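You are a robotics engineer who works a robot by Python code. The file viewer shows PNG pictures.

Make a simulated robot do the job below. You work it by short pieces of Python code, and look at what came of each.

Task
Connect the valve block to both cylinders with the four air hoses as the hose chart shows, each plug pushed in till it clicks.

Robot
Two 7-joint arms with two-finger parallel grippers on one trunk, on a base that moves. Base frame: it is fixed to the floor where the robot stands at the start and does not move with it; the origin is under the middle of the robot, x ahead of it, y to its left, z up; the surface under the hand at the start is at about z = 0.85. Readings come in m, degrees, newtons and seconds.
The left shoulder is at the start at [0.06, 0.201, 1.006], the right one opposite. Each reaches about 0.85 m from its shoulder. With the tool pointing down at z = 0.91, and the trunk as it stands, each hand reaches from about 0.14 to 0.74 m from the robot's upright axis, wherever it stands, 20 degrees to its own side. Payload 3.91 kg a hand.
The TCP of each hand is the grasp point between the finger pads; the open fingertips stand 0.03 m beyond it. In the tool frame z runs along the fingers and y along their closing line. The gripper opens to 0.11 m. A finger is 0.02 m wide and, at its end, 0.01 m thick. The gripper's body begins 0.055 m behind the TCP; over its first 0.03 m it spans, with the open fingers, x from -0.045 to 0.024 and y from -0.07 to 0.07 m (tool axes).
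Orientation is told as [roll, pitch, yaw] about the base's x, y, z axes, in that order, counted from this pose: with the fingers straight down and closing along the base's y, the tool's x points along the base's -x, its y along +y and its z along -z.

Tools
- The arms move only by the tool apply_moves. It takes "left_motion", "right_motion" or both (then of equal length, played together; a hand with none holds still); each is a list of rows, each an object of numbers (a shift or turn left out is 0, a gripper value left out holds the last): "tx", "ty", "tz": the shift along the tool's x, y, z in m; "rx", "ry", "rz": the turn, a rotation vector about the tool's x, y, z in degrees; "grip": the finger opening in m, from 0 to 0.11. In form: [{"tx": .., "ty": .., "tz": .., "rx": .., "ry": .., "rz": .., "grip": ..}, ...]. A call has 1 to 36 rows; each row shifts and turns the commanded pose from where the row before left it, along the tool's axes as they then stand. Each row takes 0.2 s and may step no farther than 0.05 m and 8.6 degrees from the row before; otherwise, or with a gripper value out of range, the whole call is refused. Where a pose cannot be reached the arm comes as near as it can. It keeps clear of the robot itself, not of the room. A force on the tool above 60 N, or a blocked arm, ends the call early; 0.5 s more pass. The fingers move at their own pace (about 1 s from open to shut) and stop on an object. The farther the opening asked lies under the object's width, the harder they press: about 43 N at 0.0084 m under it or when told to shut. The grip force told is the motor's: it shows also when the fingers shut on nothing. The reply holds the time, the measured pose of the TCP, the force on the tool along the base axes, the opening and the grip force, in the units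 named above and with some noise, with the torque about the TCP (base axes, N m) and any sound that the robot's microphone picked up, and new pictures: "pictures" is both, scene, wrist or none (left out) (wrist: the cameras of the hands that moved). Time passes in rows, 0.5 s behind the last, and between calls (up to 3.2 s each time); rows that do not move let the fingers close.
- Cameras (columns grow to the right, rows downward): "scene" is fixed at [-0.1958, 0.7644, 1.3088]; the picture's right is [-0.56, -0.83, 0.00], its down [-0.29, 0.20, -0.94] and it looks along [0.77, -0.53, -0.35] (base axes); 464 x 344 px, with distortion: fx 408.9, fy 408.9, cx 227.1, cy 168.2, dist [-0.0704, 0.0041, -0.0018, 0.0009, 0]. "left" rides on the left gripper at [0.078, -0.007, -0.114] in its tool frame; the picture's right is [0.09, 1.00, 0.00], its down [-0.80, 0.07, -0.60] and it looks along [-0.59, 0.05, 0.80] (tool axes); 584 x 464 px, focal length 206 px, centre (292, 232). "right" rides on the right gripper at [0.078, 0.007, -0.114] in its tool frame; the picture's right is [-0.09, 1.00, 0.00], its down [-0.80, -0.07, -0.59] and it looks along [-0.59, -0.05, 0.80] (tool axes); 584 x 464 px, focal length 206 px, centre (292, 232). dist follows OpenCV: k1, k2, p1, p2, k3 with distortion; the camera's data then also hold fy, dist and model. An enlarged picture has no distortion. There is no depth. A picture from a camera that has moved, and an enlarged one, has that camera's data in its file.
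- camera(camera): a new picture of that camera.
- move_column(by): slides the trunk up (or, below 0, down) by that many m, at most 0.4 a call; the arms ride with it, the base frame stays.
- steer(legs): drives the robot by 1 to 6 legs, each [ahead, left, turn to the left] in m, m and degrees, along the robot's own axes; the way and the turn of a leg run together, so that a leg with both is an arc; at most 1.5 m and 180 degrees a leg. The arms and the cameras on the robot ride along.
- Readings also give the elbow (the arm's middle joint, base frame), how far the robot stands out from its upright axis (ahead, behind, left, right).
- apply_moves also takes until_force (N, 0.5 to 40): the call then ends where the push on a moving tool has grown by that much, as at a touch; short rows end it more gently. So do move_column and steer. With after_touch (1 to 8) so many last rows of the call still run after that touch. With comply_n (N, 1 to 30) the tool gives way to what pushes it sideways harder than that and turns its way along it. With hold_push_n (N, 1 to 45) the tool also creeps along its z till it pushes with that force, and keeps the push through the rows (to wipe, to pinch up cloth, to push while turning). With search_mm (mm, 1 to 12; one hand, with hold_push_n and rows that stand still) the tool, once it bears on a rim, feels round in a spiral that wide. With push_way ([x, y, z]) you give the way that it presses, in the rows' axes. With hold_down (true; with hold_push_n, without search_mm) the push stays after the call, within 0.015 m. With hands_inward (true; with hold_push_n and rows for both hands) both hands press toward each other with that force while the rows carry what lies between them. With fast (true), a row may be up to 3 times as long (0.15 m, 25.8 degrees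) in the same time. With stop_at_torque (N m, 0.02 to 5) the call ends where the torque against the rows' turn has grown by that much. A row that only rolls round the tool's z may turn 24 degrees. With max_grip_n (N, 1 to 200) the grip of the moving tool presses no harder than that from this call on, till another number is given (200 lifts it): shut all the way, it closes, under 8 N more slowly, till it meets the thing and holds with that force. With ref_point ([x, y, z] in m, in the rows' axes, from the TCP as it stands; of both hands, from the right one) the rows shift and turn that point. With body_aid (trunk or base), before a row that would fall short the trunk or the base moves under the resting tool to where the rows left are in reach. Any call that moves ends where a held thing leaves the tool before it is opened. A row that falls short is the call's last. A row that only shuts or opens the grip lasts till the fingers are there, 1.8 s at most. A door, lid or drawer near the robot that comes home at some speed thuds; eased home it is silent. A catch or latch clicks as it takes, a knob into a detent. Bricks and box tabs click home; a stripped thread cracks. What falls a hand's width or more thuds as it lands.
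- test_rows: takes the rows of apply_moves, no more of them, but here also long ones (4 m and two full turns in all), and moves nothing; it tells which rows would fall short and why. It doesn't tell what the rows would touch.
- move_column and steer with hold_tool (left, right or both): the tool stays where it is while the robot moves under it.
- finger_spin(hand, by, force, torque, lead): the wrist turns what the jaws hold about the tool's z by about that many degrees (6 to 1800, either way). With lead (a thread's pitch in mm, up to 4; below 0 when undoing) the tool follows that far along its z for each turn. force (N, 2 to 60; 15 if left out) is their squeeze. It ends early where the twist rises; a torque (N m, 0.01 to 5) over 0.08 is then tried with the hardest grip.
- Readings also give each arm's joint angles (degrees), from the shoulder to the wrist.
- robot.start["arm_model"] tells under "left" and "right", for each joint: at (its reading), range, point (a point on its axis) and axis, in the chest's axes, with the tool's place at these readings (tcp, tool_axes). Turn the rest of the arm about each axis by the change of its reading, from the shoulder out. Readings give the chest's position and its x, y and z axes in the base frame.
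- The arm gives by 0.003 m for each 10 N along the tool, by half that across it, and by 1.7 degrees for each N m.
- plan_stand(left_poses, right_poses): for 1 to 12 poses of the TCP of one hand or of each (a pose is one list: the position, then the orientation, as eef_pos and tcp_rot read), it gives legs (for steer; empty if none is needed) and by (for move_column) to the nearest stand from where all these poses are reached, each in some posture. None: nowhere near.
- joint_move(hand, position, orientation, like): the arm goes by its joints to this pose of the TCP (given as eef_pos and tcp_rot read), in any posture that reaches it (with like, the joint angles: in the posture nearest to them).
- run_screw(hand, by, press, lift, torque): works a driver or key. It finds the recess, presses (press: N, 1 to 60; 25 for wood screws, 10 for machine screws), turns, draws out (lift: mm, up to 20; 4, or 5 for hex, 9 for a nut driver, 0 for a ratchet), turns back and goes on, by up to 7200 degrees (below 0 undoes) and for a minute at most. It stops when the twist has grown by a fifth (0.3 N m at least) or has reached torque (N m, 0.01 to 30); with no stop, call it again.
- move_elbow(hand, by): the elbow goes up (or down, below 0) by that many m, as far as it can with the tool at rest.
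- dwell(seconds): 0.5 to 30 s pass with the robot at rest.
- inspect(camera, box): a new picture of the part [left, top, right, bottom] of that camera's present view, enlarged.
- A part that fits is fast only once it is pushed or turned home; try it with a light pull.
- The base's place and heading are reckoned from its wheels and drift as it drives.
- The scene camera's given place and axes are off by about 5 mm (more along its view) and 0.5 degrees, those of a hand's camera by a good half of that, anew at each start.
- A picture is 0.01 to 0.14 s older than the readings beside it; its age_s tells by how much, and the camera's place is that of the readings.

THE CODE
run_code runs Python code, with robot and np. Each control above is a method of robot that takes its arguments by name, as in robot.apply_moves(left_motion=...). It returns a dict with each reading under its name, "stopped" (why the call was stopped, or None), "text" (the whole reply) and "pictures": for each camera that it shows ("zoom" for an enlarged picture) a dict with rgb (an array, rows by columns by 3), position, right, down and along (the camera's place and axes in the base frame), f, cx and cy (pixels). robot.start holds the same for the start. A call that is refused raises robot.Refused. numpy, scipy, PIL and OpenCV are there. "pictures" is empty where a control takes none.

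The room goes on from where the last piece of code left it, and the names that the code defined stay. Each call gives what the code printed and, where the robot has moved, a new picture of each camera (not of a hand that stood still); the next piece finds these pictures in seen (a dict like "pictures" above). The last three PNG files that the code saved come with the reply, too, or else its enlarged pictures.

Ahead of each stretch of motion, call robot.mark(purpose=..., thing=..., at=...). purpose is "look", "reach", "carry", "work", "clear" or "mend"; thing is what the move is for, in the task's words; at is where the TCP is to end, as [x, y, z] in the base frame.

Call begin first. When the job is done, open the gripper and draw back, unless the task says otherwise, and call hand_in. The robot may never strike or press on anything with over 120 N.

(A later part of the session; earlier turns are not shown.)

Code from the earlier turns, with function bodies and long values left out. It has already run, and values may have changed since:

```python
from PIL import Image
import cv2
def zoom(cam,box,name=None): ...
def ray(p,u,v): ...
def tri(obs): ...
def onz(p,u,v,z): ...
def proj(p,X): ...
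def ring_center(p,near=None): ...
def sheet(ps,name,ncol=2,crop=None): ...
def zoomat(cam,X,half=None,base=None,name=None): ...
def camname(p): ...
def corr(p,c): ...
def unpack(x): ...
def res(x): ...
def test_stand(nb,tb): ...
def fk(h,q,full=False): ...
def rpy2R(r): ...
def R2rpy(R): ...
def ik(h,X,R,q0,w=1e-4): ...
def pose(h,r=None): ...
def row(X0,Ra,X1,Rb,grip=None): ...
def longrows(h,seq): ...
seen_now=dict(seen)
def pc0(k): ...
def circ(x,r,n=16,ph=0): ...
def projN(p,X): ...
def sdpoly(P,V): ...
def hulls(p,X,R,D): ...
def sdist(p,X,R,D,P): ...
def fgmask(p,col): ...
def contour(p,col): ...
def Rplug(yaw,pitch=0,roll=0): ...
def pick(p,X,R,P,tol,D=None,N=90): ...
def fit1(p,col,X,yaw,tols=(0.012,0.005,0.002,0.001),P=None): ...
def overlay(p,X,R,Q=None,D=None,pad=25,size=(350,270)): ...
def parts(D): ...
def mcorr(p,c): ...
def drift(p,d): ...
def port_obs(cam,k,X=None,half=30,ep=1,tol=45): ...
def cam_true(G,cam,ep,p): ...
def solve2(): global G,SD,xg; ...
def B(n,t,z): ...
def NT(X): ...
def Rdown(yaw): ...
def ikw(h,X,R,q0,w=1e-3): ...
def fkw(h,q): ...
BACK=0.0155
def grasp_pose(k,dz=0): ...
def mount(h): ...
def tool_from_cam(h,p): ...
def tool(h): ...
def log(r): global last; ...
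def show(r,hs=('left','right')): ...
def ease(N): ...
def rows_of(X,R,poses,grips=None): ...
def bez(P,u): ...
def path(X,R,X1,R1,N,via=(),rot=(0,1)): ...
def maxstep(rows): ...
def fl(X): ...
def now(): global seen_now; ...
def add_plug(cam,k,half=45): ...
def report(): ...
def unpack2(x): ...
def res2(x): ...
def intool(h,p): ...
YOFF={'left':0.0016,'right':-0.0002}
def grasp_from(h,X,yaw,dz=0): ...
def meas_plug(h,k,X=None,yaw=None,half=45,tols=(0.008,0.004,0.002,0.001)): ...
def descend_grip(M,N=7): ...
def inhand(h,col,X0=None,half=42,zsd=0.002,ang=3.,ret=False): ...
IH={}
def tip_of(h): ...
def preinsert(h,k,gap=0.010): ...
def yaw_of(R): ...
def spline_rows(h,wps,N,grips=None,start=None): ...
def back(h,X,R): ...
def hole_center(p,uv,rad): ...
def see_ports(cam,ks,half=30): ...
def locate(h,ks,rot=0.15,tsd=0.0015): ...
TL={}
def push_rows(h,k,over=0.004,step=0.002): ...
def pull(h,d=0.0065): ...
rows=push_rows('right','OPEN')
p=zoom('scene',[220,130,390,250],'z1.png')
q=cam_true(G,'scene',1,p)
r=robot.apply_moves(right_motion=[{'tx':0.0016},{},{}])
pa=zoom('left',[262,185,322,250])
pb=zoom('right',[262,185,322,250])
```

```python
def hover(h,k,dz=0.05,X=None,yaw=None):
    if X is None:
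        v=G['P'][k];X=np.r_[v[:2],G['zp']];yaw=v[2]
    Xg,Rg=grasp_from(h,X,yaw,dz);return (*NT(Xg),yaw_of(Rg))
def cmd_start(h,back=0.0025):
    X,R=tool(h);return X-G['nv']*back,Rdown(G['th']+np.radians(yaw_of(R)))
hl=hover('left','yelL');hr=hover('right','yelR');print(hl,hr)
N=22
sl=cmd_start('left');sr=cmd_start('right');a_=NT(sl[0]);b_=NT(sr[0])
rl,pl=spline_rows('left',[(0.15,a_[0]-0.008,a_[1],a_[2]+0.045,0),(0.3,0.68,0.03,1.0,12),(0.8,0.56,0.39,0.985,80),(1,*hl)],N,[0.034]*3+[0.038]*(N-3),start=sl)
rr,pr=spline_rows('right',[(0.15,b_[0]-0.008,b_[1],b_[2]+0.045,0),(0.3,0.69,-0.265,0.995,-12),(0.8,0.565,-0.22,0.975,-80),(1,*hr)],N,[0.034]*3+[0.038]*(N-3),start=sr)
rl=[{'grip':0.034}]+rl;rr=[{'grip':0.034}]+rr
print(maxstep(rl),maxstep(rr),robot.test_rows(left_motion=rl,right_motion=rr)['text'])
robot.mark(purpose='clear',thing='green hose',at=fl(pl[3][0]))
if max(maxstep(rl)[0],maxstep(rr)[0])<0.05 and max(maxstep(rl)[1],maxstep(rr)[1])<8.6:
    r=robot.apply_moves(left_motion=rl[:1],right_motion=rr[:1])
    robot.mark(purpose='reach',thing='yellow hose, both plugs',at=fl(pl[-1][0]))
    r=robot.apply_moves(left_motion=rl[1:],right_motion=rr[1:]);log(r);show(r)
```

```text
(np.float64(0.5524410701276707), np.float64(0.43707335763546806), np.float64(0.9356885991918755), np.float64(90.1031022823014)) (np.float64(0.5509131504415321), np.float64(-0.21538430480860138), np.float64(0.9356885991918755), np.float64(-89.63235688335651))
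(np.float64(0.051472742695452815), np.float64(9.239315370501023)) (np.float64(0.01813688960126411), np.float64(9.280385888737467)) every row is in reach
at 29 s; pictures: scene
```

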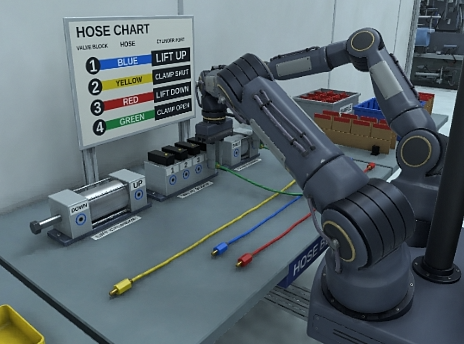

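```python
def plan2(W,N0,grips=lambda N:None,starts={}):
    st={h:starts.get(h) or tool(h) for h in W}
    for N in range(N0,37):
        out={h:spline_rows(h,W[h],N,grips(N),start=st[h]) for h in W}
        ms=np.max([maxstep(o[0]) for o in out.values()],0)
        if ms[0]<0.047 and ms[1]<8.3:break
    else: raise RuntimeError(ms)
    mo={h+'_motion':o[0] for h,o in out.items()};txt=robot.test_rows(**mo)['text'];print(N,ms,txt)
    return mo,{h:o[1] for h,o in out.items()},txt.startswith('every')
mo,ps,ok=plan2({'left':[(0.15,a_[0]-0.008,a_[1],a_[2]+0.045,0),(0.3,0.68,0.03,1.0,12),(0.8,0.56,0.39,0.985,80),(1,*hl)],
 'right':[(0.15,b_[0]-0.008,b_[1],b_[2]+0.045,0),(0.3,0.69,-0.265,0.995,-12),(0.8,0.565,-0.22,0.975,-80),(1,*hr)]},20,lambda N:[0.034]*4+[0.038]*(N-4),{'left':sl,'right':sr})
assert ok
robot.mark(purpose='clear',thing='green hose',at=fl(ps['left'][3][0]))
r=robot.apply_moves(left_motion=[{'grip':0.034}],right_motion=[{'grip':0.034}])
robot.mark(purpose='reach',thing='yellow hose, both plugs',at=fl(ps['left'][-1][0]))
r=robot.apply_moves(**mo);log(r);show(r)
```

```text
25 [0.0455 8.1327] every row is in reach
t 36.8 stopped None
left ntz [0.5557 0.4387 0.9363] rpy [ 0.18  0.38 90.02] F [ 0.4 -0.5  0.7] M [-0.02 -0.03  0.01] open 0.0378 0.0 [13.8, 16.0, -12.7, 97.6, -16.8, 59.2, 71.6]
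right ntz [ 0.5505 -0.2163  0.9341] rpy [ -0.09  -0.44 -89.48] F [ 0.2  0.7 -0.9] M [0.02 0.   0.02] open 0.0375 0.1 [4.4, 14.8, 7.7, 112.1, -27.0, 57.4, 108.4]
  > left joints allow a turn about the tool's z of: [260.0, -160.0]
  > right joints allow a turn about the tool's z of: [70.0, -310.0]
at 37 s; pictures: scene, right, left
```

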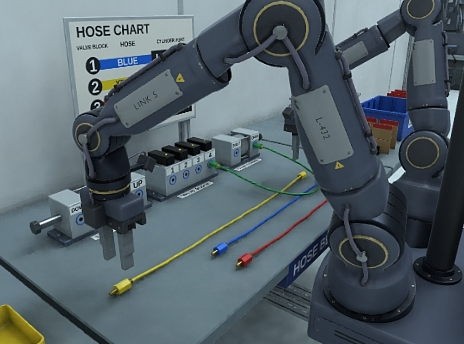

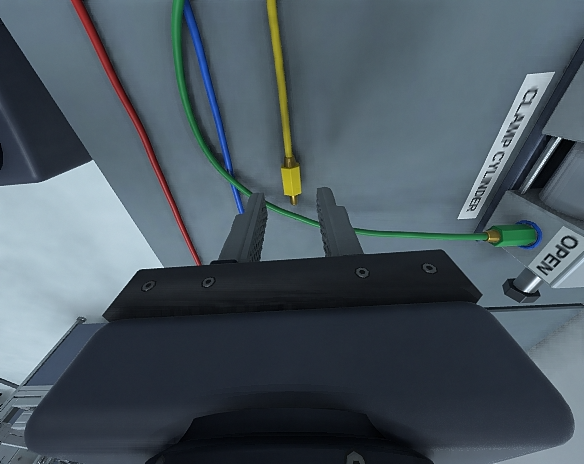

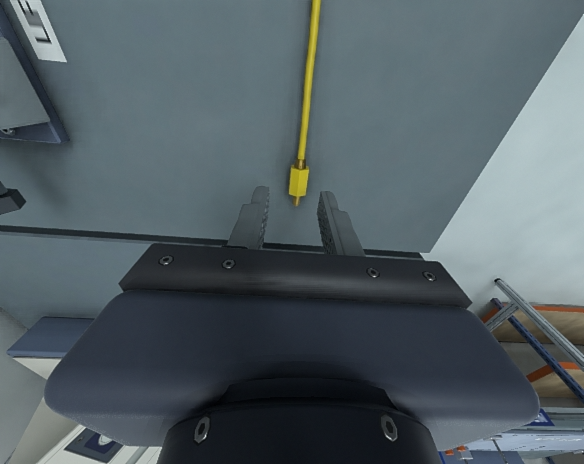

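```python
now();tl=[]
M={'left':meas_plug('left','yelL'),'right':meas_plug('right','yelR')}
q=cam_true(G,'right',1,seen_now['right'])
for uv in((200,140),(225,175),(250,193),(270,206),(300,218),(320,224)):print(NT(onz(q,*uv,G['zp'])))
sheet(tl,'z1.png')
```

```text
left yelL [0.5495 0.4532 0.862 ] shift [-1.4  0.7  0. ] 89.9 0.16 90
right yelR [ 0.5508 -0.2298  0.862 ] shift [-0.1  1.1  0. ] -88.8 0.18 90
[ 0.4769 -0.1764  0.862 ]
[ 0.4893 -0.208   0.862 ]
[ 0.5087 -0.2279  0.862 ]
[ 0.5261 -0.244   0.862 ]
[ 0.5558 -0.2611  0.862 ]
[ 0.5771 -0.2706  0.862 ]
at 37 s; pictures: z1.png
```

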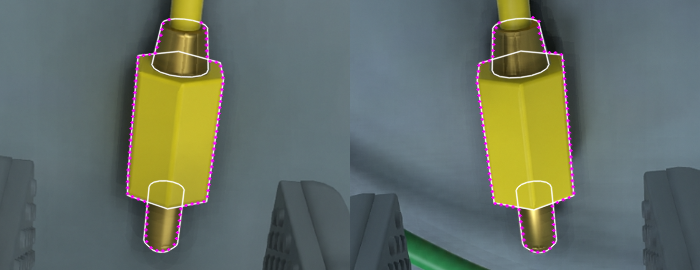

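```python
YOFF['left']=0.0012
def descend_grip(M,N=6,op=0.032):
    mo={}
    for h,(X,yw) in M.items():
        Xg,Rg=grasp_from(h,X,yw);X0_,R0_=tool(h)
        via=Xg+[0,0,0.6*(X0_[2]-Xg[2])]
        mo[h+'_motion']=rows_of(X0_,R0_,path(X0_,R0_,Xg,Rg,N,via=[via],rot=(0,0.7)),[op]*N)+[{'grip':op},{'grip':0.0}]
        print(h,NT(Xg),maxstep(mo[h+'_motion']))
    return mo,Xg
mo,Xg=descend_grip(M)
robot.mark(purpose='reach',thing='yellow hose, both plugs',at=fl(Xg))
r=robot.apply_moves(**mo);log(r);show(r)
now();tl=[]
for h in('left','right'): IH[h]=inhand(h,'yel',[-BACK,YOFF[h],0.024],zsd=0.002)
sheet(tl,'z1.png')
```

```text
left [0.5506 0.4377 0.8857] (np.float64(0.010765326682236493), np.float64(0.12994612450879112))
right [ 0.5506 -0.2143  0.8857] (np.float64(0.010269426711410666), np.float64(0.22946573279073018))
t 39.2 stopped None
left ntz [0.5507 0.4364 0.8844] rpy [-0.4  -0.28 90.09] F [-0.6  0.6  0.4] M [ 0.03  0.03 -0.02] open 0.0171 42.9 [15.6, 20.2, -13.8, 102.5, -17.2, 48.9, 71.8]
right ntz [ 0.5511 -0.2133  0.8863] rpy [ -0.09   0.2  -89.27] F [ 0.7 -0.3 -1.1] M [0.01 0.01 0.01] open 0.0174 42.8 [8.1, 20.5, 8.8, 115.4, -31.2, 48.8, 111.4]
  > left joints allow a turn about the tool's z of: [260.0, -160.0]
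  > right joints allow a turn about the tool's z of: [140.0, -310.0]
left face [-16.1   1.2  23.7] tip [-30.1   1.2  23.8] ypr [-0.3  0.5 -3.6] rms 0.23
right face [-15.6  -0.1  23.4] tip [-29.6  -0.1  23.6] ypr [0.1 1.  1.5] rms 0.26
at 39 s; pictures: scene, right, left, z1.png
```

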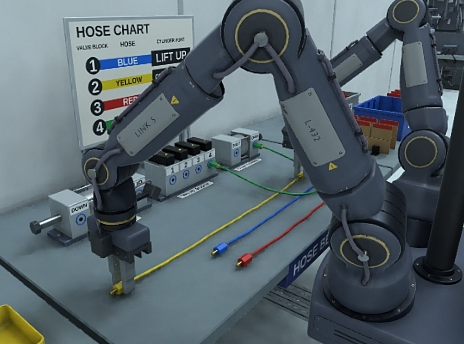

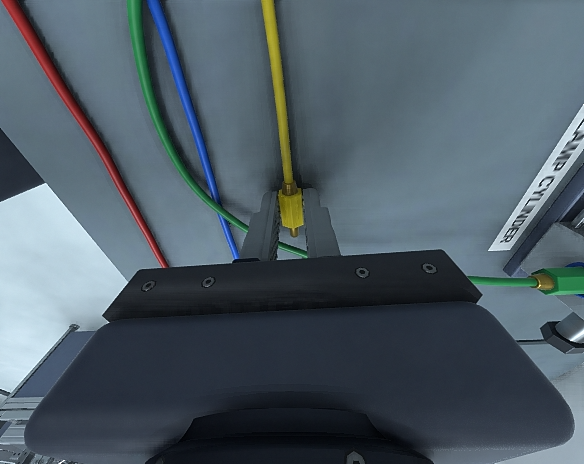

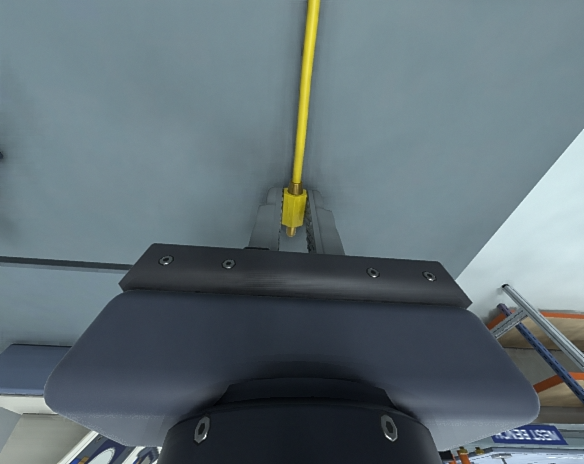

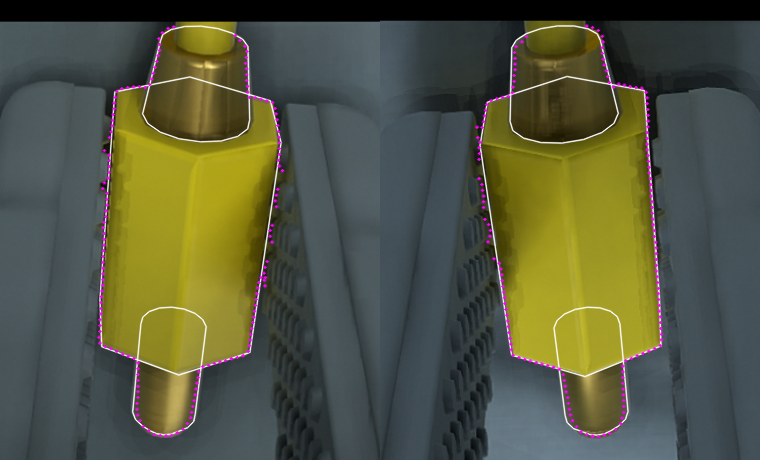

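```python
def pre(h,k,dn=0,dt=0,dz=0): return NT(preinsert(h,k)[0])+[dn,dt,dz]
eL=pre('left','2',dz=0.0005);eR=pre('right','SHUT',dz=0.0005)
mo,ps,ok=plan2({'left':[(0.17,0.552,0.385,0.975,75),(0.40,0.56,0.21,1.06,38),(0.62,0.58,0.075,1.07,5),(0.86,0.672,eL[1]+0.002,0.96,0),(1,*eL,0)],
 'right':[(0.17,0.552,-0.205,0.94,-75),(0.40,0.565,-0.19,1.005,-42),(0.62,0.59,-0.175,1.04,-8),(0.86,0.675,eR[1],0.957,0),(1,*eR,0)]},26)
print(np.round([np.linalg.norm(back('left',*a_)-back('right',*b_)) for a_,b_ in zip(ps['left'],ps['right'])],3))
assert ok
robot.mark(purpose='carry',thing='yellow hose to valve port 2 and CLAMP SHUT',at=fl(ps['left'][-1][0]))
r=robot.apply_moves(**mo);log(r);show(r);print(eL,eR)
def align(specs,col):
    global tl
    now();tl=[]
    for h,ks in specs:
        IH[h]=inhand(h,col,IH[h][0],zsd=0.001,ang=2.);tl[-1]=cv2.resize(tl[-1],(192,232))
        X,R=locate(h,ks);TL[h]=(X,R)
        print(NT(X),'tip-port mm',np.round(NT(X+R@tip_of(h)-G['port'][ks[0]])*1000,1))
    sheet(tl,'z1.png',4)
align((('left',['2','1','UP']),('right',['SHUT','3'])),'yel')
```

```text
29 [0.0385 7.9764] every row is in reach
[0.611 0.605 0.598 0.588 0.576 0.562 0.544 0.52  0.489 0.454 0.419 0.387 0.357 0.324 0.293 0.268 0.252 0.245 0.24  0.235 0.232 0.229 0.228 0.227
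 0.226 0.226 0.225 0.225 0.225]
t 45.6 stopped None
left ntz [0.7105 0.0552 0.9272] rpy [ 0.18  0.21 -0.37] F [ 0.2  0.6 -1. ] M [ 0.03  0.01 -0.02] open 0.0171 43.3 [-15.3, 51.8, 13.1, 67.5, -30.0, 73.0, 35.4]
right ntz [ 0.7113 -0.17    0.9264] rpy [-0.15 -0.36 -0.01] F [ 0.  -0.2 -0.6] M [ 0.01 -0.01 -0.02] open 0.0174 42.8 [6.7, 41.8, 21.3, 76.6, -36.3, 71.1, 24.6]
  > left joints allow a turn about the tool's z of: [220.0, -180.0]
  > right joints allow a turn about the tool's z of: [200.0, -210.0]
[0.7125 0.0547 0.927 ] [ 0.7128 -0.1688  0.9269]
left face [-16.8   1.5  24.8] tip [-30.8   1.5  24.9] ypr [ 0.   0.3 -1.2] rms 0.19
left cam shift [-0.15 -2.09  0.98] [ 0.04 -0.   -0.08] sd [0.54 0.4  0.54] res [-0.1  0.  -0.2 -0.3  0.4  1. ] [39, 35, 38]
[0.7104 0.053  0.9282] tip-port mm [-11.5  -1.5   0.5]
right face [-16.9  -0.3  25.2] tip [-30.9  -0.4  25.2] ypr [-0.3 -0.   1.3] rms 0.2
right cam shift [-0.51  0.13 -0.09] [0.01 0.02 0.01] sd [0.57 0.41 0.55] res [-0.  -0.   0.1  0. ] [41, 44]
[ 0.7108 -0.1698  0.9263] tip-port mm [-10.6  -1.4  -1.4]
at 46 s; pictures: scene, right, left, z1.png
```

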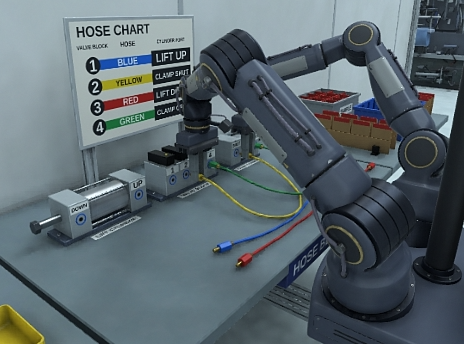

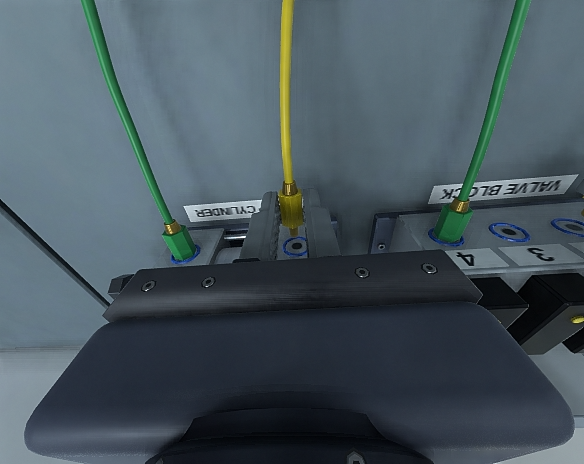

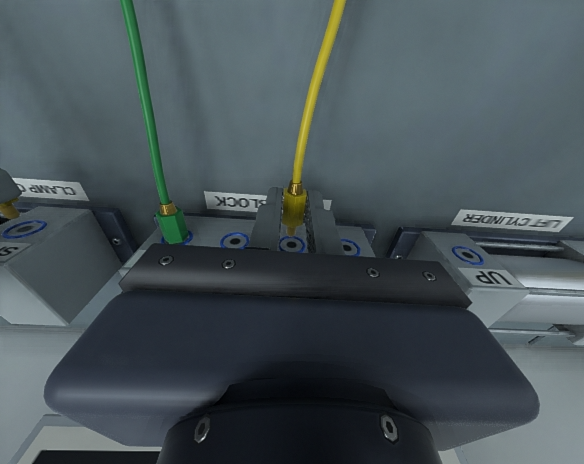

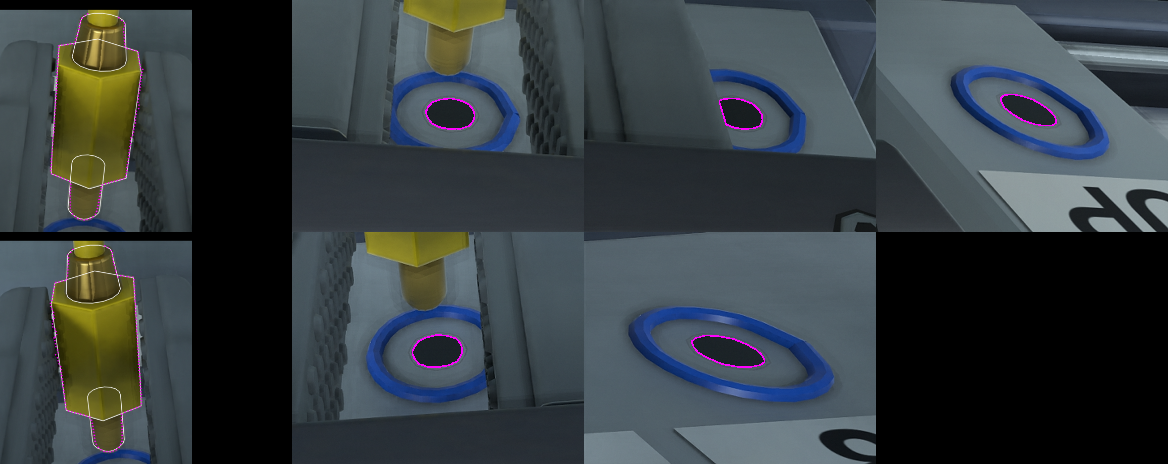

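```python
tl=[];TL['left']=locate('left',['2','3','UP']);X,R=TL['left'];print(np.round(NT(X+R@tip_of('left')-G['port']['2'])*1000,1))
def insert(h,k,what,over=0.0045):
    rows=push_rows(h,k,over=over)
    robot.mark(purpose='work',thing=what,at=fl(tool(h)[0]+G['nv']*0.024))
    r=robot.apply_moves(**{h+'_motion':rows},until_force=25);log(r);show(r,[h])
    F=-NT(np.array(r[h+'_wrist_force']))[0]
    if 'snap' in r['text'] and r['stopped'] is None:
        robot.mark(purpose='work',thing=what+', light pull',at=fl(tool(h)[0]))
        r=pull(h,F/3000+0.003);return NT(np.array(r[h+'_wrist_force']))[0]>4
    return False
ok=insert('left','2','yellow hose plug into valve port 2')
if ok: ok=insert('right','SHUT','yellow hose plug into CLAMP SHUT')
print(ok)
now();pa=zoom('left',[262,185,322,250]);pb=zoom('right',[262,185,322,250]);sheet([pa,pb],'z1.png')
```

```text
left cam shift [-0.58 -1.96  1.58] [-0.01 -0.02 -0.13] sd [0.5  0.41 0.46] res [ 0.5 -0.3 -0.6  0.1 -0.2  0.8] [39, 40, 38]
[-11.9  -1.6   1.1]
t 48.8 stopped None
left ntz [0.7365 0.0555 0.9253] rpy [ 0.26  1.01 -0.3 ] F [-12.2   2.7   0.3] M [0.1  0.3  0.04] open 0.0171 43.3 [-15.1, 56.8, 12.7, 58.0, -29.6, 77.4, 32.0]
  > left joints allow a turn about the tool's z of: [210.0, -170.0]
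  > heard: snap
t 49.9 stopped None
left ntz [0.7367 0.0563 0.9257] rpy [ 0.1  -0.04 -0.28] F [ 5.8  1.3 -4.1] M [ 0.02 -0.08 -0.03] open 0.0171 43.0 [-14.2, 55.6, 14.5, 60.4, -31.6, 75.8, 33.5]
  > left joints allow a turn about the tool's z of: [220.0, -170.0]
t 53.0 stopped None
right ntz [ 0.7371 -0.1684  0.9269] rpy [-0.22  0.69  0.25] F [-13.6  -2.2   0.7] M [-0.07  0.36 -0.09] open 0.0174 43.0 [5.4, 46.4, 20.8, 67.9, -36.0, 75.3, 21.8]
  > right joints allow a turn about the tool's z of: [200.0, -200.0]
  > heard: snap
t 54.1 stopped None
right ntz [ 0.7367 -0.169   0.9263] rpy [-0.08 -0.48  0.15] F [ 5.4 -1.2 -5.1] M [ 0.    0.01 -0.02] open 0.0174 43.3 [5.6, 45.3, 20.8, 69.9, -36.3, 73.4, 22.3]
  > right joints allow a turn about the tool's z of: [200.0, -210.0]
True
at 54 s; pictures: scene, right, left, z1.png
```

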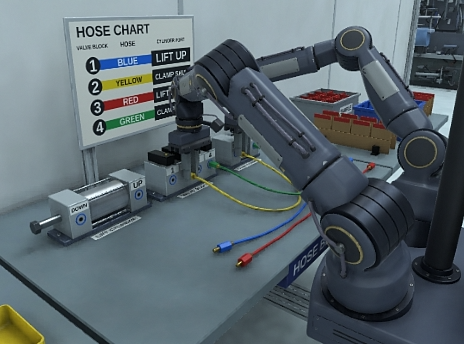

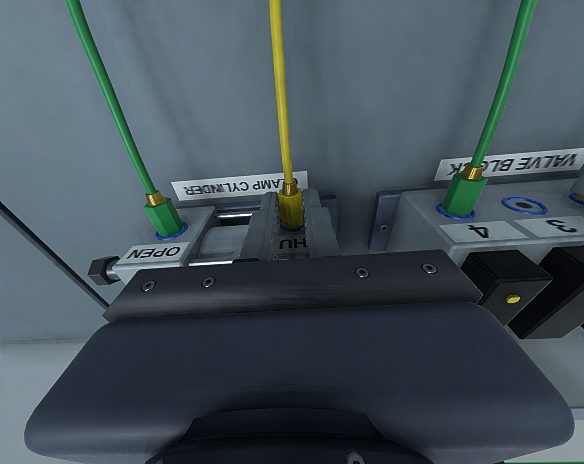

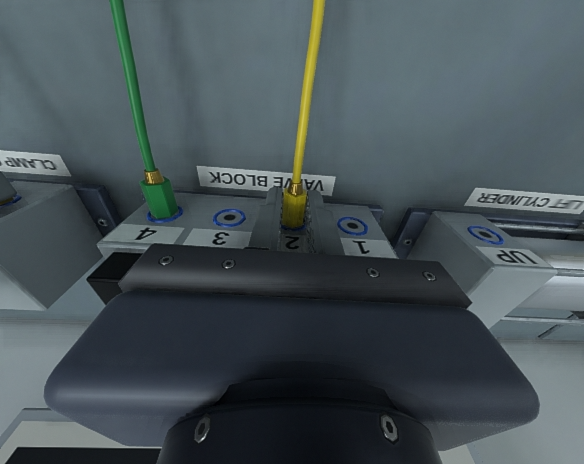

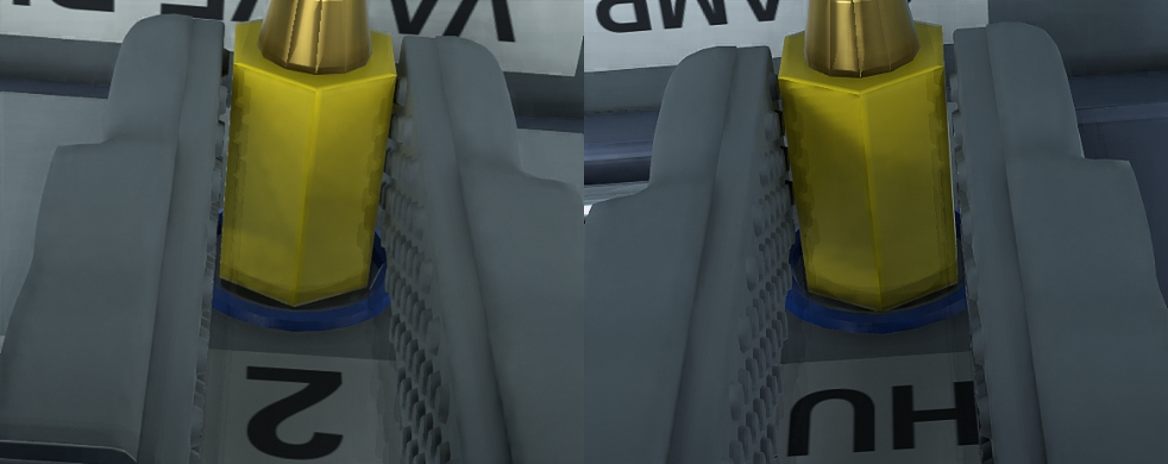

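```python
tl=[]
Xb,yb=meas_plug('scene','blueL',half=36,tols=(0.025,0.012,0.006,0.003,0.0015))
Xr_,yr_=meas_plug('scene','redL',half=36)
sheet(tl,'z1.png')
p=zoom('scene',[190,150,340,275],'z2.png')
```

```text
scene blueL [0.4939 0.238  0.862 ] shift [  0.8 -11.3   0. ] 72.9 0.32 90
scene redL [0.4297 0.2511 0.862 ] shift [ 1.5 -0.4  0. ] 89.0 0.15 90
at 54 s; pictures: z1.png, z2.png
```

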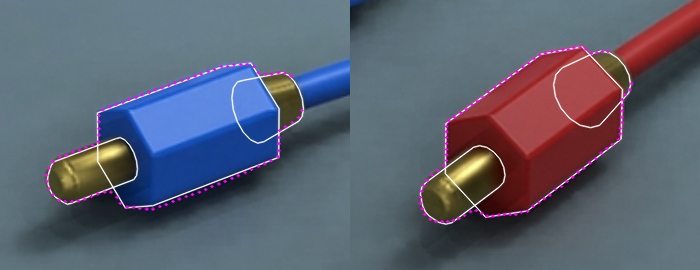

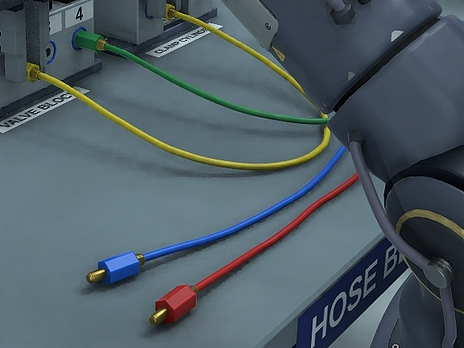

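```python
hl=hover('left','blueL',X=Xb,yaw=yb);hr=hover('right','blueR',X=np.r_[G['P']['blueR'][:2],G['zp']]+G['tv']*0.005,yaw=G['P']['blueR'][2]);print(hl,hr)
sl=cmd_start('left',0.002);sr=cmd_start('right',0.002);a_=NT(sl[0]);b_=NT(sr[0])
mo,ps,ok=plan2({'left':[(0.15,a_[0]-0.008,a_[1],a_[2]+0.045,0),(0.3,0.68,0.08,0.995,10),(0.8,0.52,0.205,0.975,66),(1,*hl)],
 'right':[(0.15,b_[0]-0.008,b_[1],b_[2]+0.045,0),(0.3,0.68,-0.195,1.0,-14),(0.8,0.515,-0.39,0.98,-80),(1,*hr)]},20,lambda N:[0.032]*4+[0.038]*(N-4),{'left':sl,'right':sr})
assert ok
robot.mark(purpose='clear',thing='yellow hose',at=fl(ps['left'][3][0]))
r=robot.apply_moves(left_motion=[{'grip':0.032}],right_motion=[{'grip':0.032}])
robot.mark(purpose='reach',thing='blue hose, both plugs',at=fl(ps['left'][-1][0]))
r=robot.apply_moves(**mo);log(r);show(r)
```

```text
(np.float64(0.4904697626718905), np.float64(0.22285553980565548), np.float64(0.9356885991918755), np.float64(72.89612613848632)) (np.float64(0.4910822645714006), np.float64(-0.4138629675793776), np.float64(0.9356885991918755), np.float64(-89.88777338062324))
24 [0.0321 8.0916] every row is in reach
t 61.8 stopped None
left ntz [0.4914 0.2226 0.937 ] rpy [ 0.42  0.09 72.85] F [ 0.9 -0.1  0.3] M [-0.01  0.01  0.01] open 0.0384 0.0 [-11.1, 8.3, -1.8, 122.9, -24.1, 55.0, 96.9]
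right ntz [ 0.4897 -0.4133  0.9364] rpy [  0.13   0.1  -90.07] F [0.6 0.  0.4] M [-0.02  0.01  0.01] open 0.0384 0.0 [28.6, 6.4, -3.9, 107.6, -19.7, 56.4, 67.5]
  > left joints allow a turn about the tool's z of: [270.0, -80.0]
  > right joints allow a turn about the tool's z of: [100.0, -240.0]
at 62 s; pictures: scene, right, left
```

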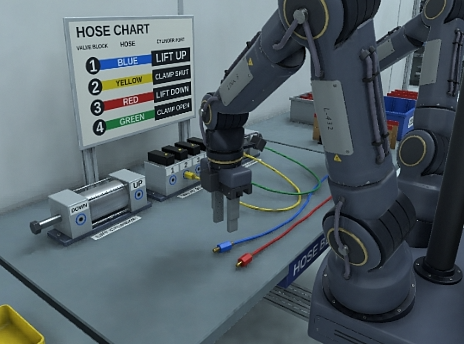

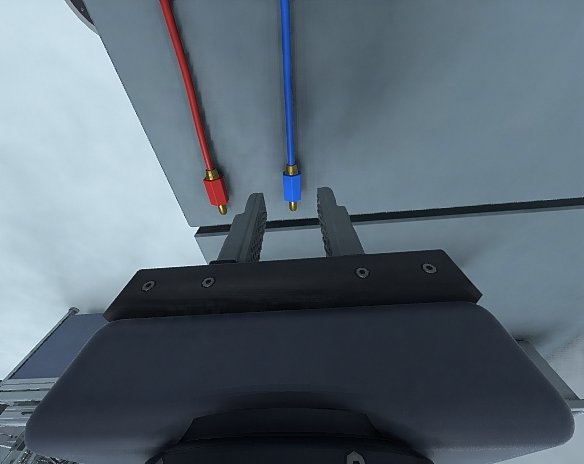

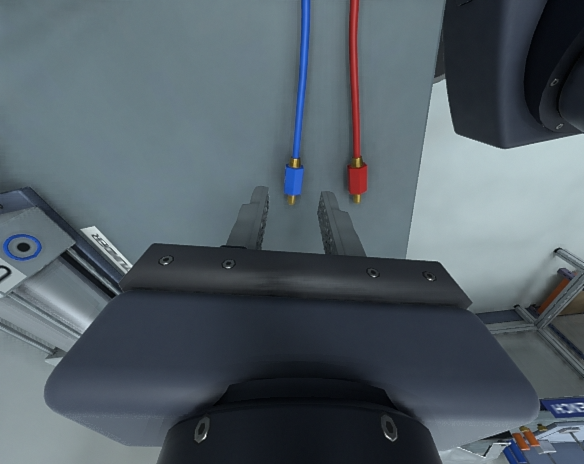

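```python
now();tl=[]
M={'left':meas_plug('left','blueL',Xb,yb),'right':meas_plug('right','blueR')}
RED={'left':meas_plug('left','redL'),'right':meas_plug('right','redR')}
sheet(tl,'z1.png',4)
p=zoom('scene',[235,135,345,235],'z2.png')
mo,Xg=descend_grip(M,op=0.034)
robot.mark(purpose='reach',thing='blue hose, both plugs',at=fl(Xg))
r=robot.apply_moves(**mo);log(r);show(r)
now();tl=[]
for h in('left','right'): IH[h]=inhand(h,'blu',[-BACK,YOFF[h],0.024],zsd=0.002)
sheet(tl,'z3.png')
```

```text
left blueL [0.494  0.2371 0.862 ] shift [ 0.1 -0.9  0. ] 72.8 0.11 90
right blueR [ 0.4892 -0.4341  0.862 ] shift [-1.7  0.2  0. ] -92.8 0.13 90
left redL [0.4304 0.2499 0.862 ] shift [ 2.2 -1.5  0. ] 88.8 0.19 90
right redR [ 0.4153 -0.4317  0.862 ] shift [2.  0.4 0. ] -91.6 0.15 90
left [0.4906 0.222  0.8857] (np.float64(0.010887401656455572), np.float64(0.12415042658504034))
right [ 0.4901 -0.4186  0.8857] (np.float64(0.010795811669079352), np.float64(0.7945399976841857))
t 64.9 stopped None
left ntz [0.4893 0.223  0.8866] rpy [ 0.21 -0.17 72.97] F [-2.7  1.3  5.9] M [0.11 0.06 0.  ] open 0.0174 42.7 [-9.7, 15.0, -4.0, 127.0, -28.2, 43.7, 99.8]
right ntz [ 0.4916 -0.4186  0.8869] rpy [ -0.13   0.   -92.65] F [ 0.7  0.2 -0.8] M [-0.01  0.   -0.01] open 0.0174 43.0 [30.0, 12.5, -5.9, 109.8, -20.6, 47.7, 70.0]
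  > left joints allow a turn about the tool's z of: [310.0, -160.0]
  > right joints allow a turn about the tool's z of: [110.0, -250.0]
left face [-17.    1.3  26.1] tip [-31.    1.1  25.9] ypr [-0.5 -0.6 -3.6] rms 0.19
right face [-15.7  -0.   23.2] tip [-29.7  -0.   23.1] ypr [-0.  -0.2 -1. ] rms 0.12
at 65 s; pictures: scene, right, left, z1.png, z2.png, z3.png
```

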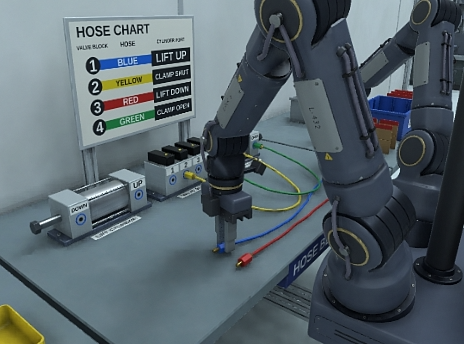

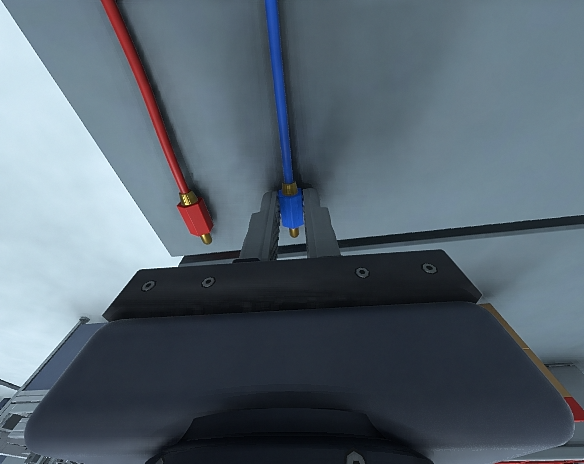

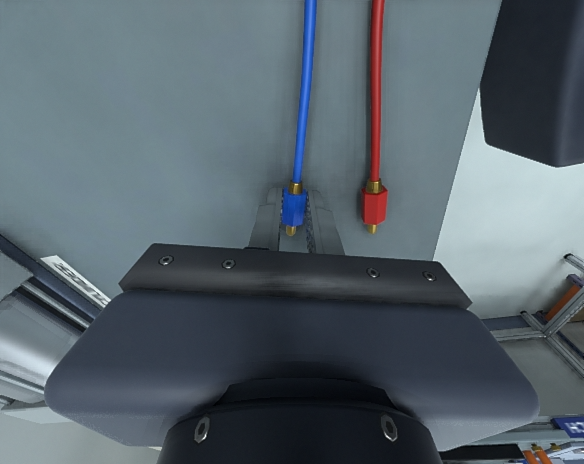

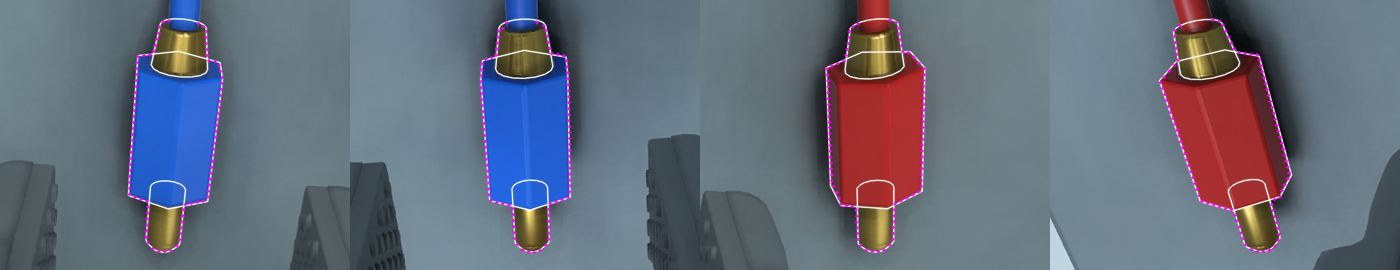

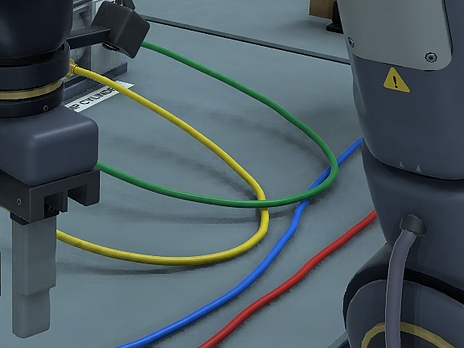

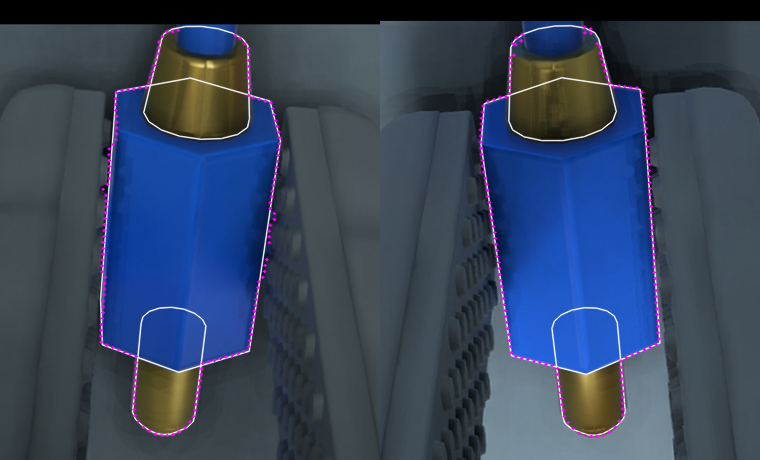

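```python
mo,ps,ok=plan2({'left':[(0.45,0.48,0.22,0.96,68),(1,0.455,0.222,1.045,55)],
 'right':[(0.45,0.475,-0.405,0.96,-82),(1,0.44,-0.36,1.045,-62)]},10)
print(np.round([np.linalg.norm(back('left',*a_)-back('right',*b_)) for a_,b_ in zip(ps['left'],ps['right'])],3))
assert ok
robot.mark(purpose='carry',thing='blue hose to LIFT UP and valve port 1',at=fl(preinsert('left','UP')[0]))
r=robot.apply_moves(**mo);log(r);show(r)
now();p=zoom('scene',[215,100,385,240],'z1.png')
```

```text
10 [0.022  4.1806] every row is in reach
[0.607 0.604 0.6   0.595 0.59  0.583 0.575 0.566 0.559 0.553]
t 67.8 stopped None
left ntz [0.4546 0.2234 1.0431] rpy [-0.33  0.12 55.03] F [ 0.3  0.  -1.1] M [0.02 0.   0.02] open 0.0174 42.8 [-15.6, -6.3, 3.0, 116.4, -19.0, 76.9, 78.7]
right ntz [ 0.4381 -0.3596  1.0437] rpy [  0.3   -0.34 -62.01] F [0.6 1.7 0. ] M [-0.02  0.05 -0.04] open 0.0174 44.0 [25.6, -12.4, 3.8, 109.7, -18.3, 75.2, 44.0]
  > left joints allow a turn about the tool's z of: [250.0, -90.0]
  > right joints allow a turn about the tool's z of: [130.0, -220.0]
at 68 s; pictures: scene, right, left, z1.png
```

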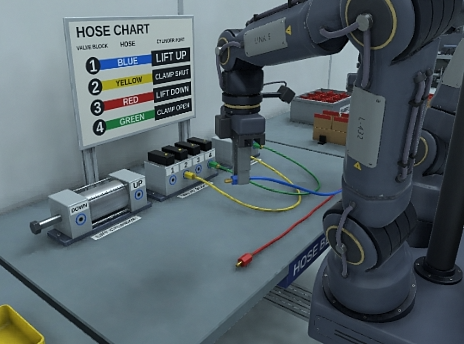

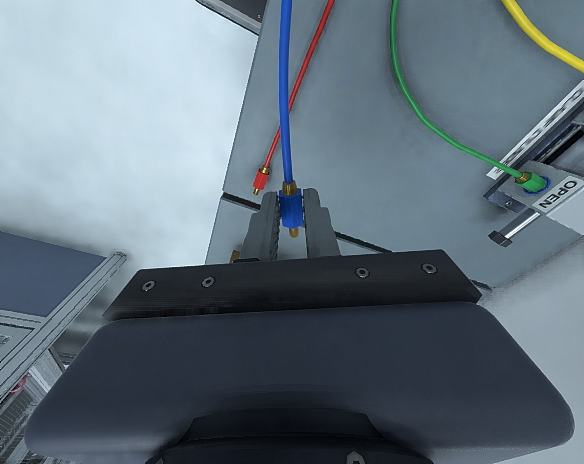

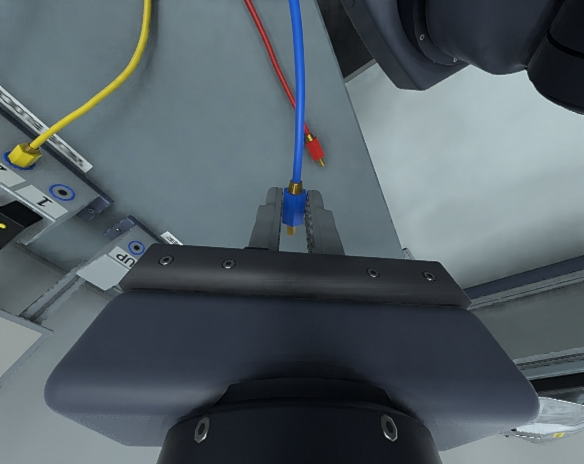

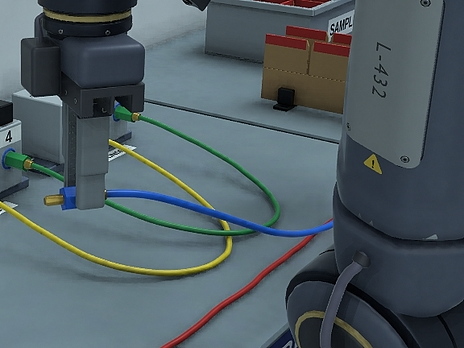

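```python
eL=pre('left','UP',dt=0.0012,dz=-0.0005)
mo,ps,ok=plan2({'left':[(0.3,0.50,0.228,1.125,25),(0.55,0.585,0.228,1.12,3),(0.85,0.675,eL[1],0.96,0),(1,*eL,0)],
 'right':[(0.3,0.49,-0.15,1.135,-28),(0.55,0.575,-0.01,1.13,-3),(1,0.655,0.015,1.01,0)]},22)
assert ok
r=robot.apply_moves(**mo);log(r);show(r);print(eL)
align((('left',['UP','DOWN','1']),),'blu')
```

```text
22 [0.0435 6.9781] every row is in reach
t 73.7 stopped None
left ntz [0.7125 0.2188 0.9291] rpy [-0.06 -0.15  0.1 ] F [-0.3 -0.5 -0.1] M [-0.01  0.04  0.04] open 0.0174 43.4 [-5.2, 40.8, 1.1, 75.0, -22.4, 67.8, 14.9]
right ntz [0.656  0.0152 1.0096] rpy [-0.08  0.28 -0.22] F [ 0.4 -0.6 -0.3] M [-0.02 -0.    0.01] open 0.0174 43.6 [-10.8, 45.3, 34.4, 71.8, -39.1, 85.2, 49.2]
  > left joints allow a turn about the tool's z of: [200.0, -200.0]
  > right joints allow a turn about the tool's z of: [140.0, -230.0]
[0.7125 0.22   0.9282]
left face [-17.4   1.5  26.7] tip [-31.4   1.4  26.4] ypr [-0.1 -1.  -0.9] rms 0.18
left cam shift [-0.6  -3.61  2.66] [ 0.1  -0.01  0.12] sd [0.47 0.37 0.41] res [-1.2  0.8  0.6 -0.4  1.4 -1.3] [39, 37, 40]
[0.7119 0.2155 0.9318] tip-port mm [-10.   -2.9   2.8]
at 74 s; pictures: scene, right, left, z1.png
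```

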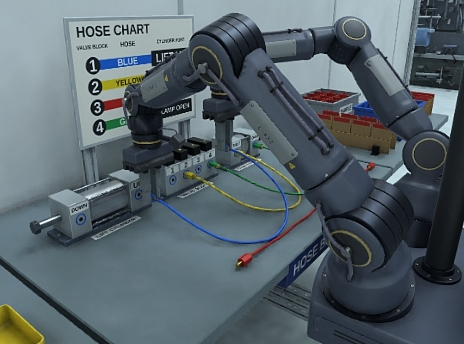

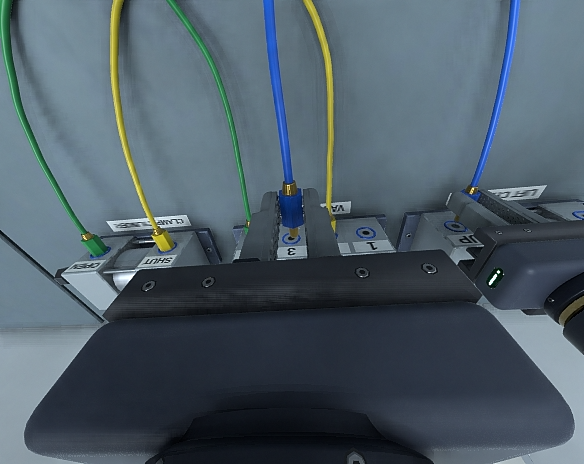

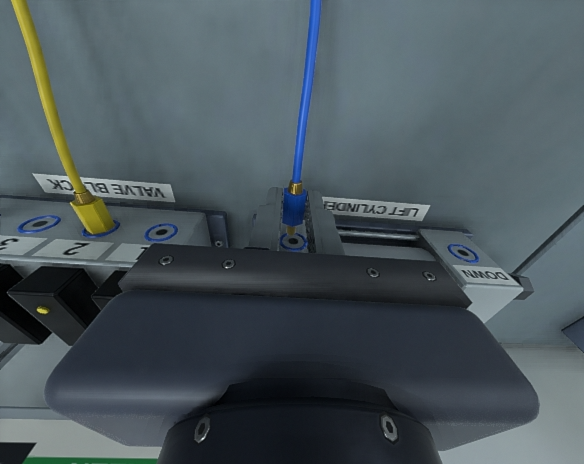

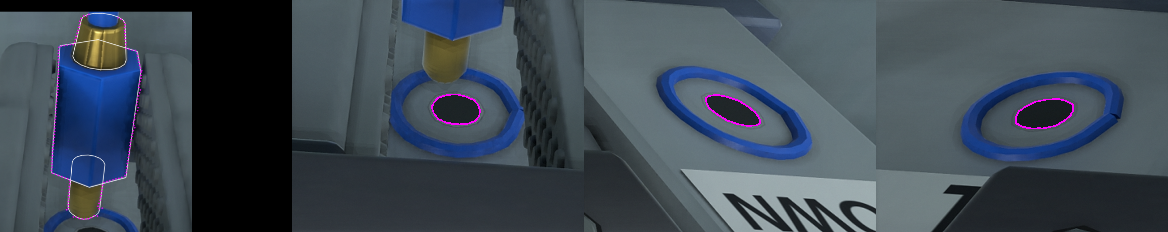

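```python
def scene_check(h,k,col):
    p=zoomat('scene',G['port'][k]-G['nv']*0.02,30);q=cam_true(G,'scene',1,p);X,R=TL[h]
    Xp,Rp=X+R@IH[h][0],R@IH[h][1]
    im=overlay(q,Xp,Rp,size=(800,500),pad=50);Image.fromarray(im).save('z1.png')
    s=q['f']/((Xp-q['position'])@q['along']);o=hole_center(p,proj(q,G['port'][k]),0.0048*s)
    print('px/mm',s/1000,'hole',None if o is None else o[0],proj(q,G['port'][k]))
scene_check('left','UP','blu')
tl=[]
for ks in(['UP','DOWN'],['UP','1','3'],['1','3','UP','DOWN']):
    X,R=locate('left',ks,tsd=0.004);print(ks,np.round(NT(X+R@tip_of('left')-G['port']['UP'])*1000,1))
```

```text
px/mm 3.2551885312136126 hole [189.6356 126.25  ] [189.8376 125.0915]
left cam shift [-0.9  -3.34  3.38] [-0.05 -0.02  0.07] sd [0.58 0.41 0.52] res [-0.1  0.2  0.1 -0.2] [39, 37]
['UP', 'DOWN'] [-10.4  -3.1   3.4]
left cam shift [ 0.35 -3.1   1.73] [ 0.06  0.01 -0.14] sd [0.46 0.57 0.55] res [-0.1  0.4  0.4 -0.8 -0.2 -0.5] [39, 40, 41]
['UP', '1', '3'] [-9.1 -2.9  1.8]
left cam shift [-0.58 -2.81  2.15] [ 0.09  0.02 -0.04] sd [0.42 0.38 0.39] res [ 0.3 -0.3 -0.1  0.  -1.3  1.   0.5  0. ] [40, 41, 39, 37]
['1', '3', 'UP', 'DOWN'] [-10.1  -2.4   2.2]
at 74 s; pictures: z1.png
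```

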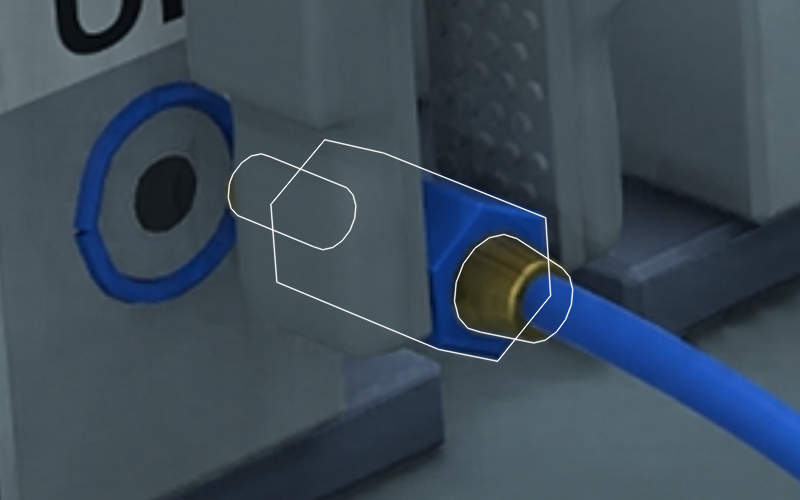

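```python
ok=insert('left','UP','blue hose plug into LIFT UP');print(ok)
now();pa=zoom('left',[262,185,322,250]);ps_=zoom('scene',[190,170,330,275]);sheet([pa,ps_],'z1.png')
tl=[];Xr_,yr_=meas_plug('scene','redL',half=36)
```

```text
t 76.9 stopped None
left ntz [0.7367 0.2214 0.9275] rpy [-0.05  0.76  0.02] F [-11.4  -0.4   1.4] M [ 0.01  0.25 -0.01] open 0.0174 43.1 [-4.6, 45.5, 1.1, 66.7, -21.9, 71.7, 12.7]
  > left joints allow a turn about the tool's z of: [200.0, -200.0]
  > heard: snap
t 77.9 stopped None
left ntz [0.7364 0.2212 0.9264] rpy [-0.1  -0.47  0.07] F [ 6.1  0.  -2.3] M [-0.03 -0.07 -0.03] open 0.0174 42.9 [-4.7, 44.2, 1.0, 69.0, -22.2, 69.5, 13.3]
  > left joints allow a turn about the tool's z of: [200.0, -200.0]
True
scene redL [0.4297 0.2511 0.862 ] shift [ 1.5 -0.3  0. ] 89.0 0.17 90
at 78 s; pictures: scene, left, z1.png
```

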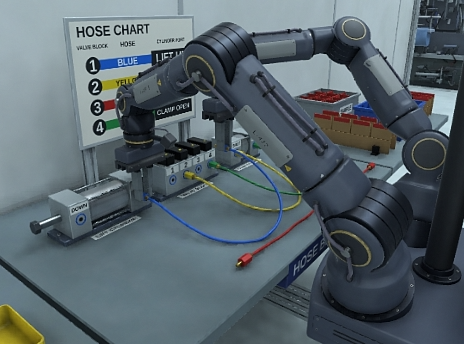

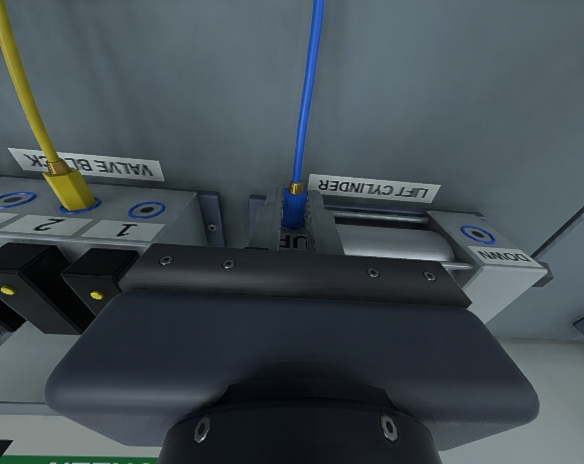

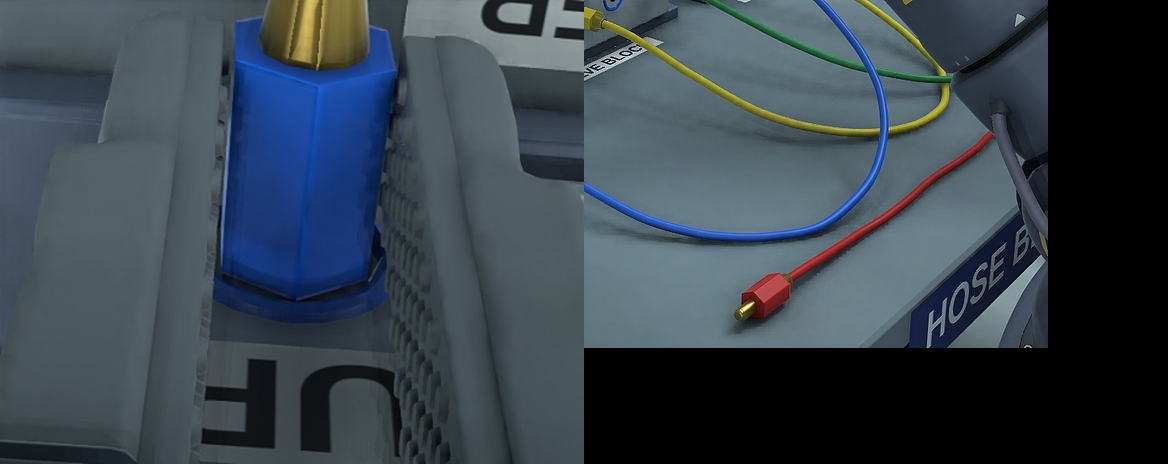

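```python
hl=hover('left','redL',X=Xr_,yaw=yr_,dz=0.055)
sl=cmd_start('left',0.002);a_=NT(sl[0]);b_=NT(tool('right')[0])
eR=pre('right','1',dt=0.001,dz=0.0005)
mo,ps,ok=plan2({'left':[(0.15,a_[0]-0.008,a_[1],a_[2]+0.045,0),(0.32,0.67,0.255,1.0,15),(0.8,0.46,0.25,0.98,80),(1,*hl)],
 'right':[(0.3,b_[0],b_[1]+0.005,b_[2],0),(0.72,0.678,0.098,0.972,0),(1,*eR,0)]},20,lambda N:None,{'left':sl})
assert ok
for i,w in enumerate(mo['left_motion']):w['grip']=0.032 if i<4 else 0.036
print(np.round([np.linalg.norm(a_[0]-b_[0]) for a_,b_ in zip(ps['left'],ps['right'])],3))
robot.mark(purpose='clear',thing='blue hose plug in LIFT UP',at=fl(ps['left'][3][0]))
r=robot.apply_moves(left_motion=[{'grip':0.032}])
robot.mark(purpose='carry',thing='blue hose plug to valve port 1',at=fl(ps['right'][-1][0]))
r=robot.apply_moves(**mo);log(r);show(r);print(eR)
align((('right',['1','3','UP'][:2]),),'blu')
```

```text
25 [0.026 8.064] every row is in reach
[0.232 0.229 0.225 0.222 0.219 0.219 0.225 0.232 0.233 0.227 0.219 0.214 0.212 0.215 0.223 0.235 0.248 0.261 0.272 0.281 0.289 0.296 0.302 0.307
 0.311]
t 85.5 stopped None
left ntz [0.4301 0.2379 0.9402] rpy [ 0.01  0.27 88.76] F [ 0.  -0.9  0.6] M [-0.01 -0.02 -0.02] open 0.0365 0.2 [-16.0, -3.2, -6.6, 133.2, -24.4, 55.9, 112.6]
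right ntz [0.7127 0.1074 0.9262] rpy [ 0.26 -0.02  0.26] F [-0.5  0.6 -0.4] M [ 0.   -0.02 -0.01] open 0.0174 42.7 [-20.5, 66.1, 28.9, 50.8, -42.7, 82.9, 47.8]
  > left joints allow a turn about the tool's z of: [280.0, -60.0]
  > right joints allow a turn about the tool's z of: [130.0, -220.0]
[0.713  0.1069 0.9264]
right face [-16.5  -0.1  23.2] tip [-30.4  -0.1  21.6] ypr [ 0.2 -6.4 -0.5] rms 0.25
right cam shift [-1.68 -0.21  0.72] [-0.09 -0.    0.04] sd [0.44 0.49 0.47] res [ 0.2 -0.4 -0.2  0.4] [40, 40]
[0.711  0.1071 0.9269] tip-port mm [-11.3   1.4   2.5]
at 86 s; pictures: scene, right, left, z1.png
```

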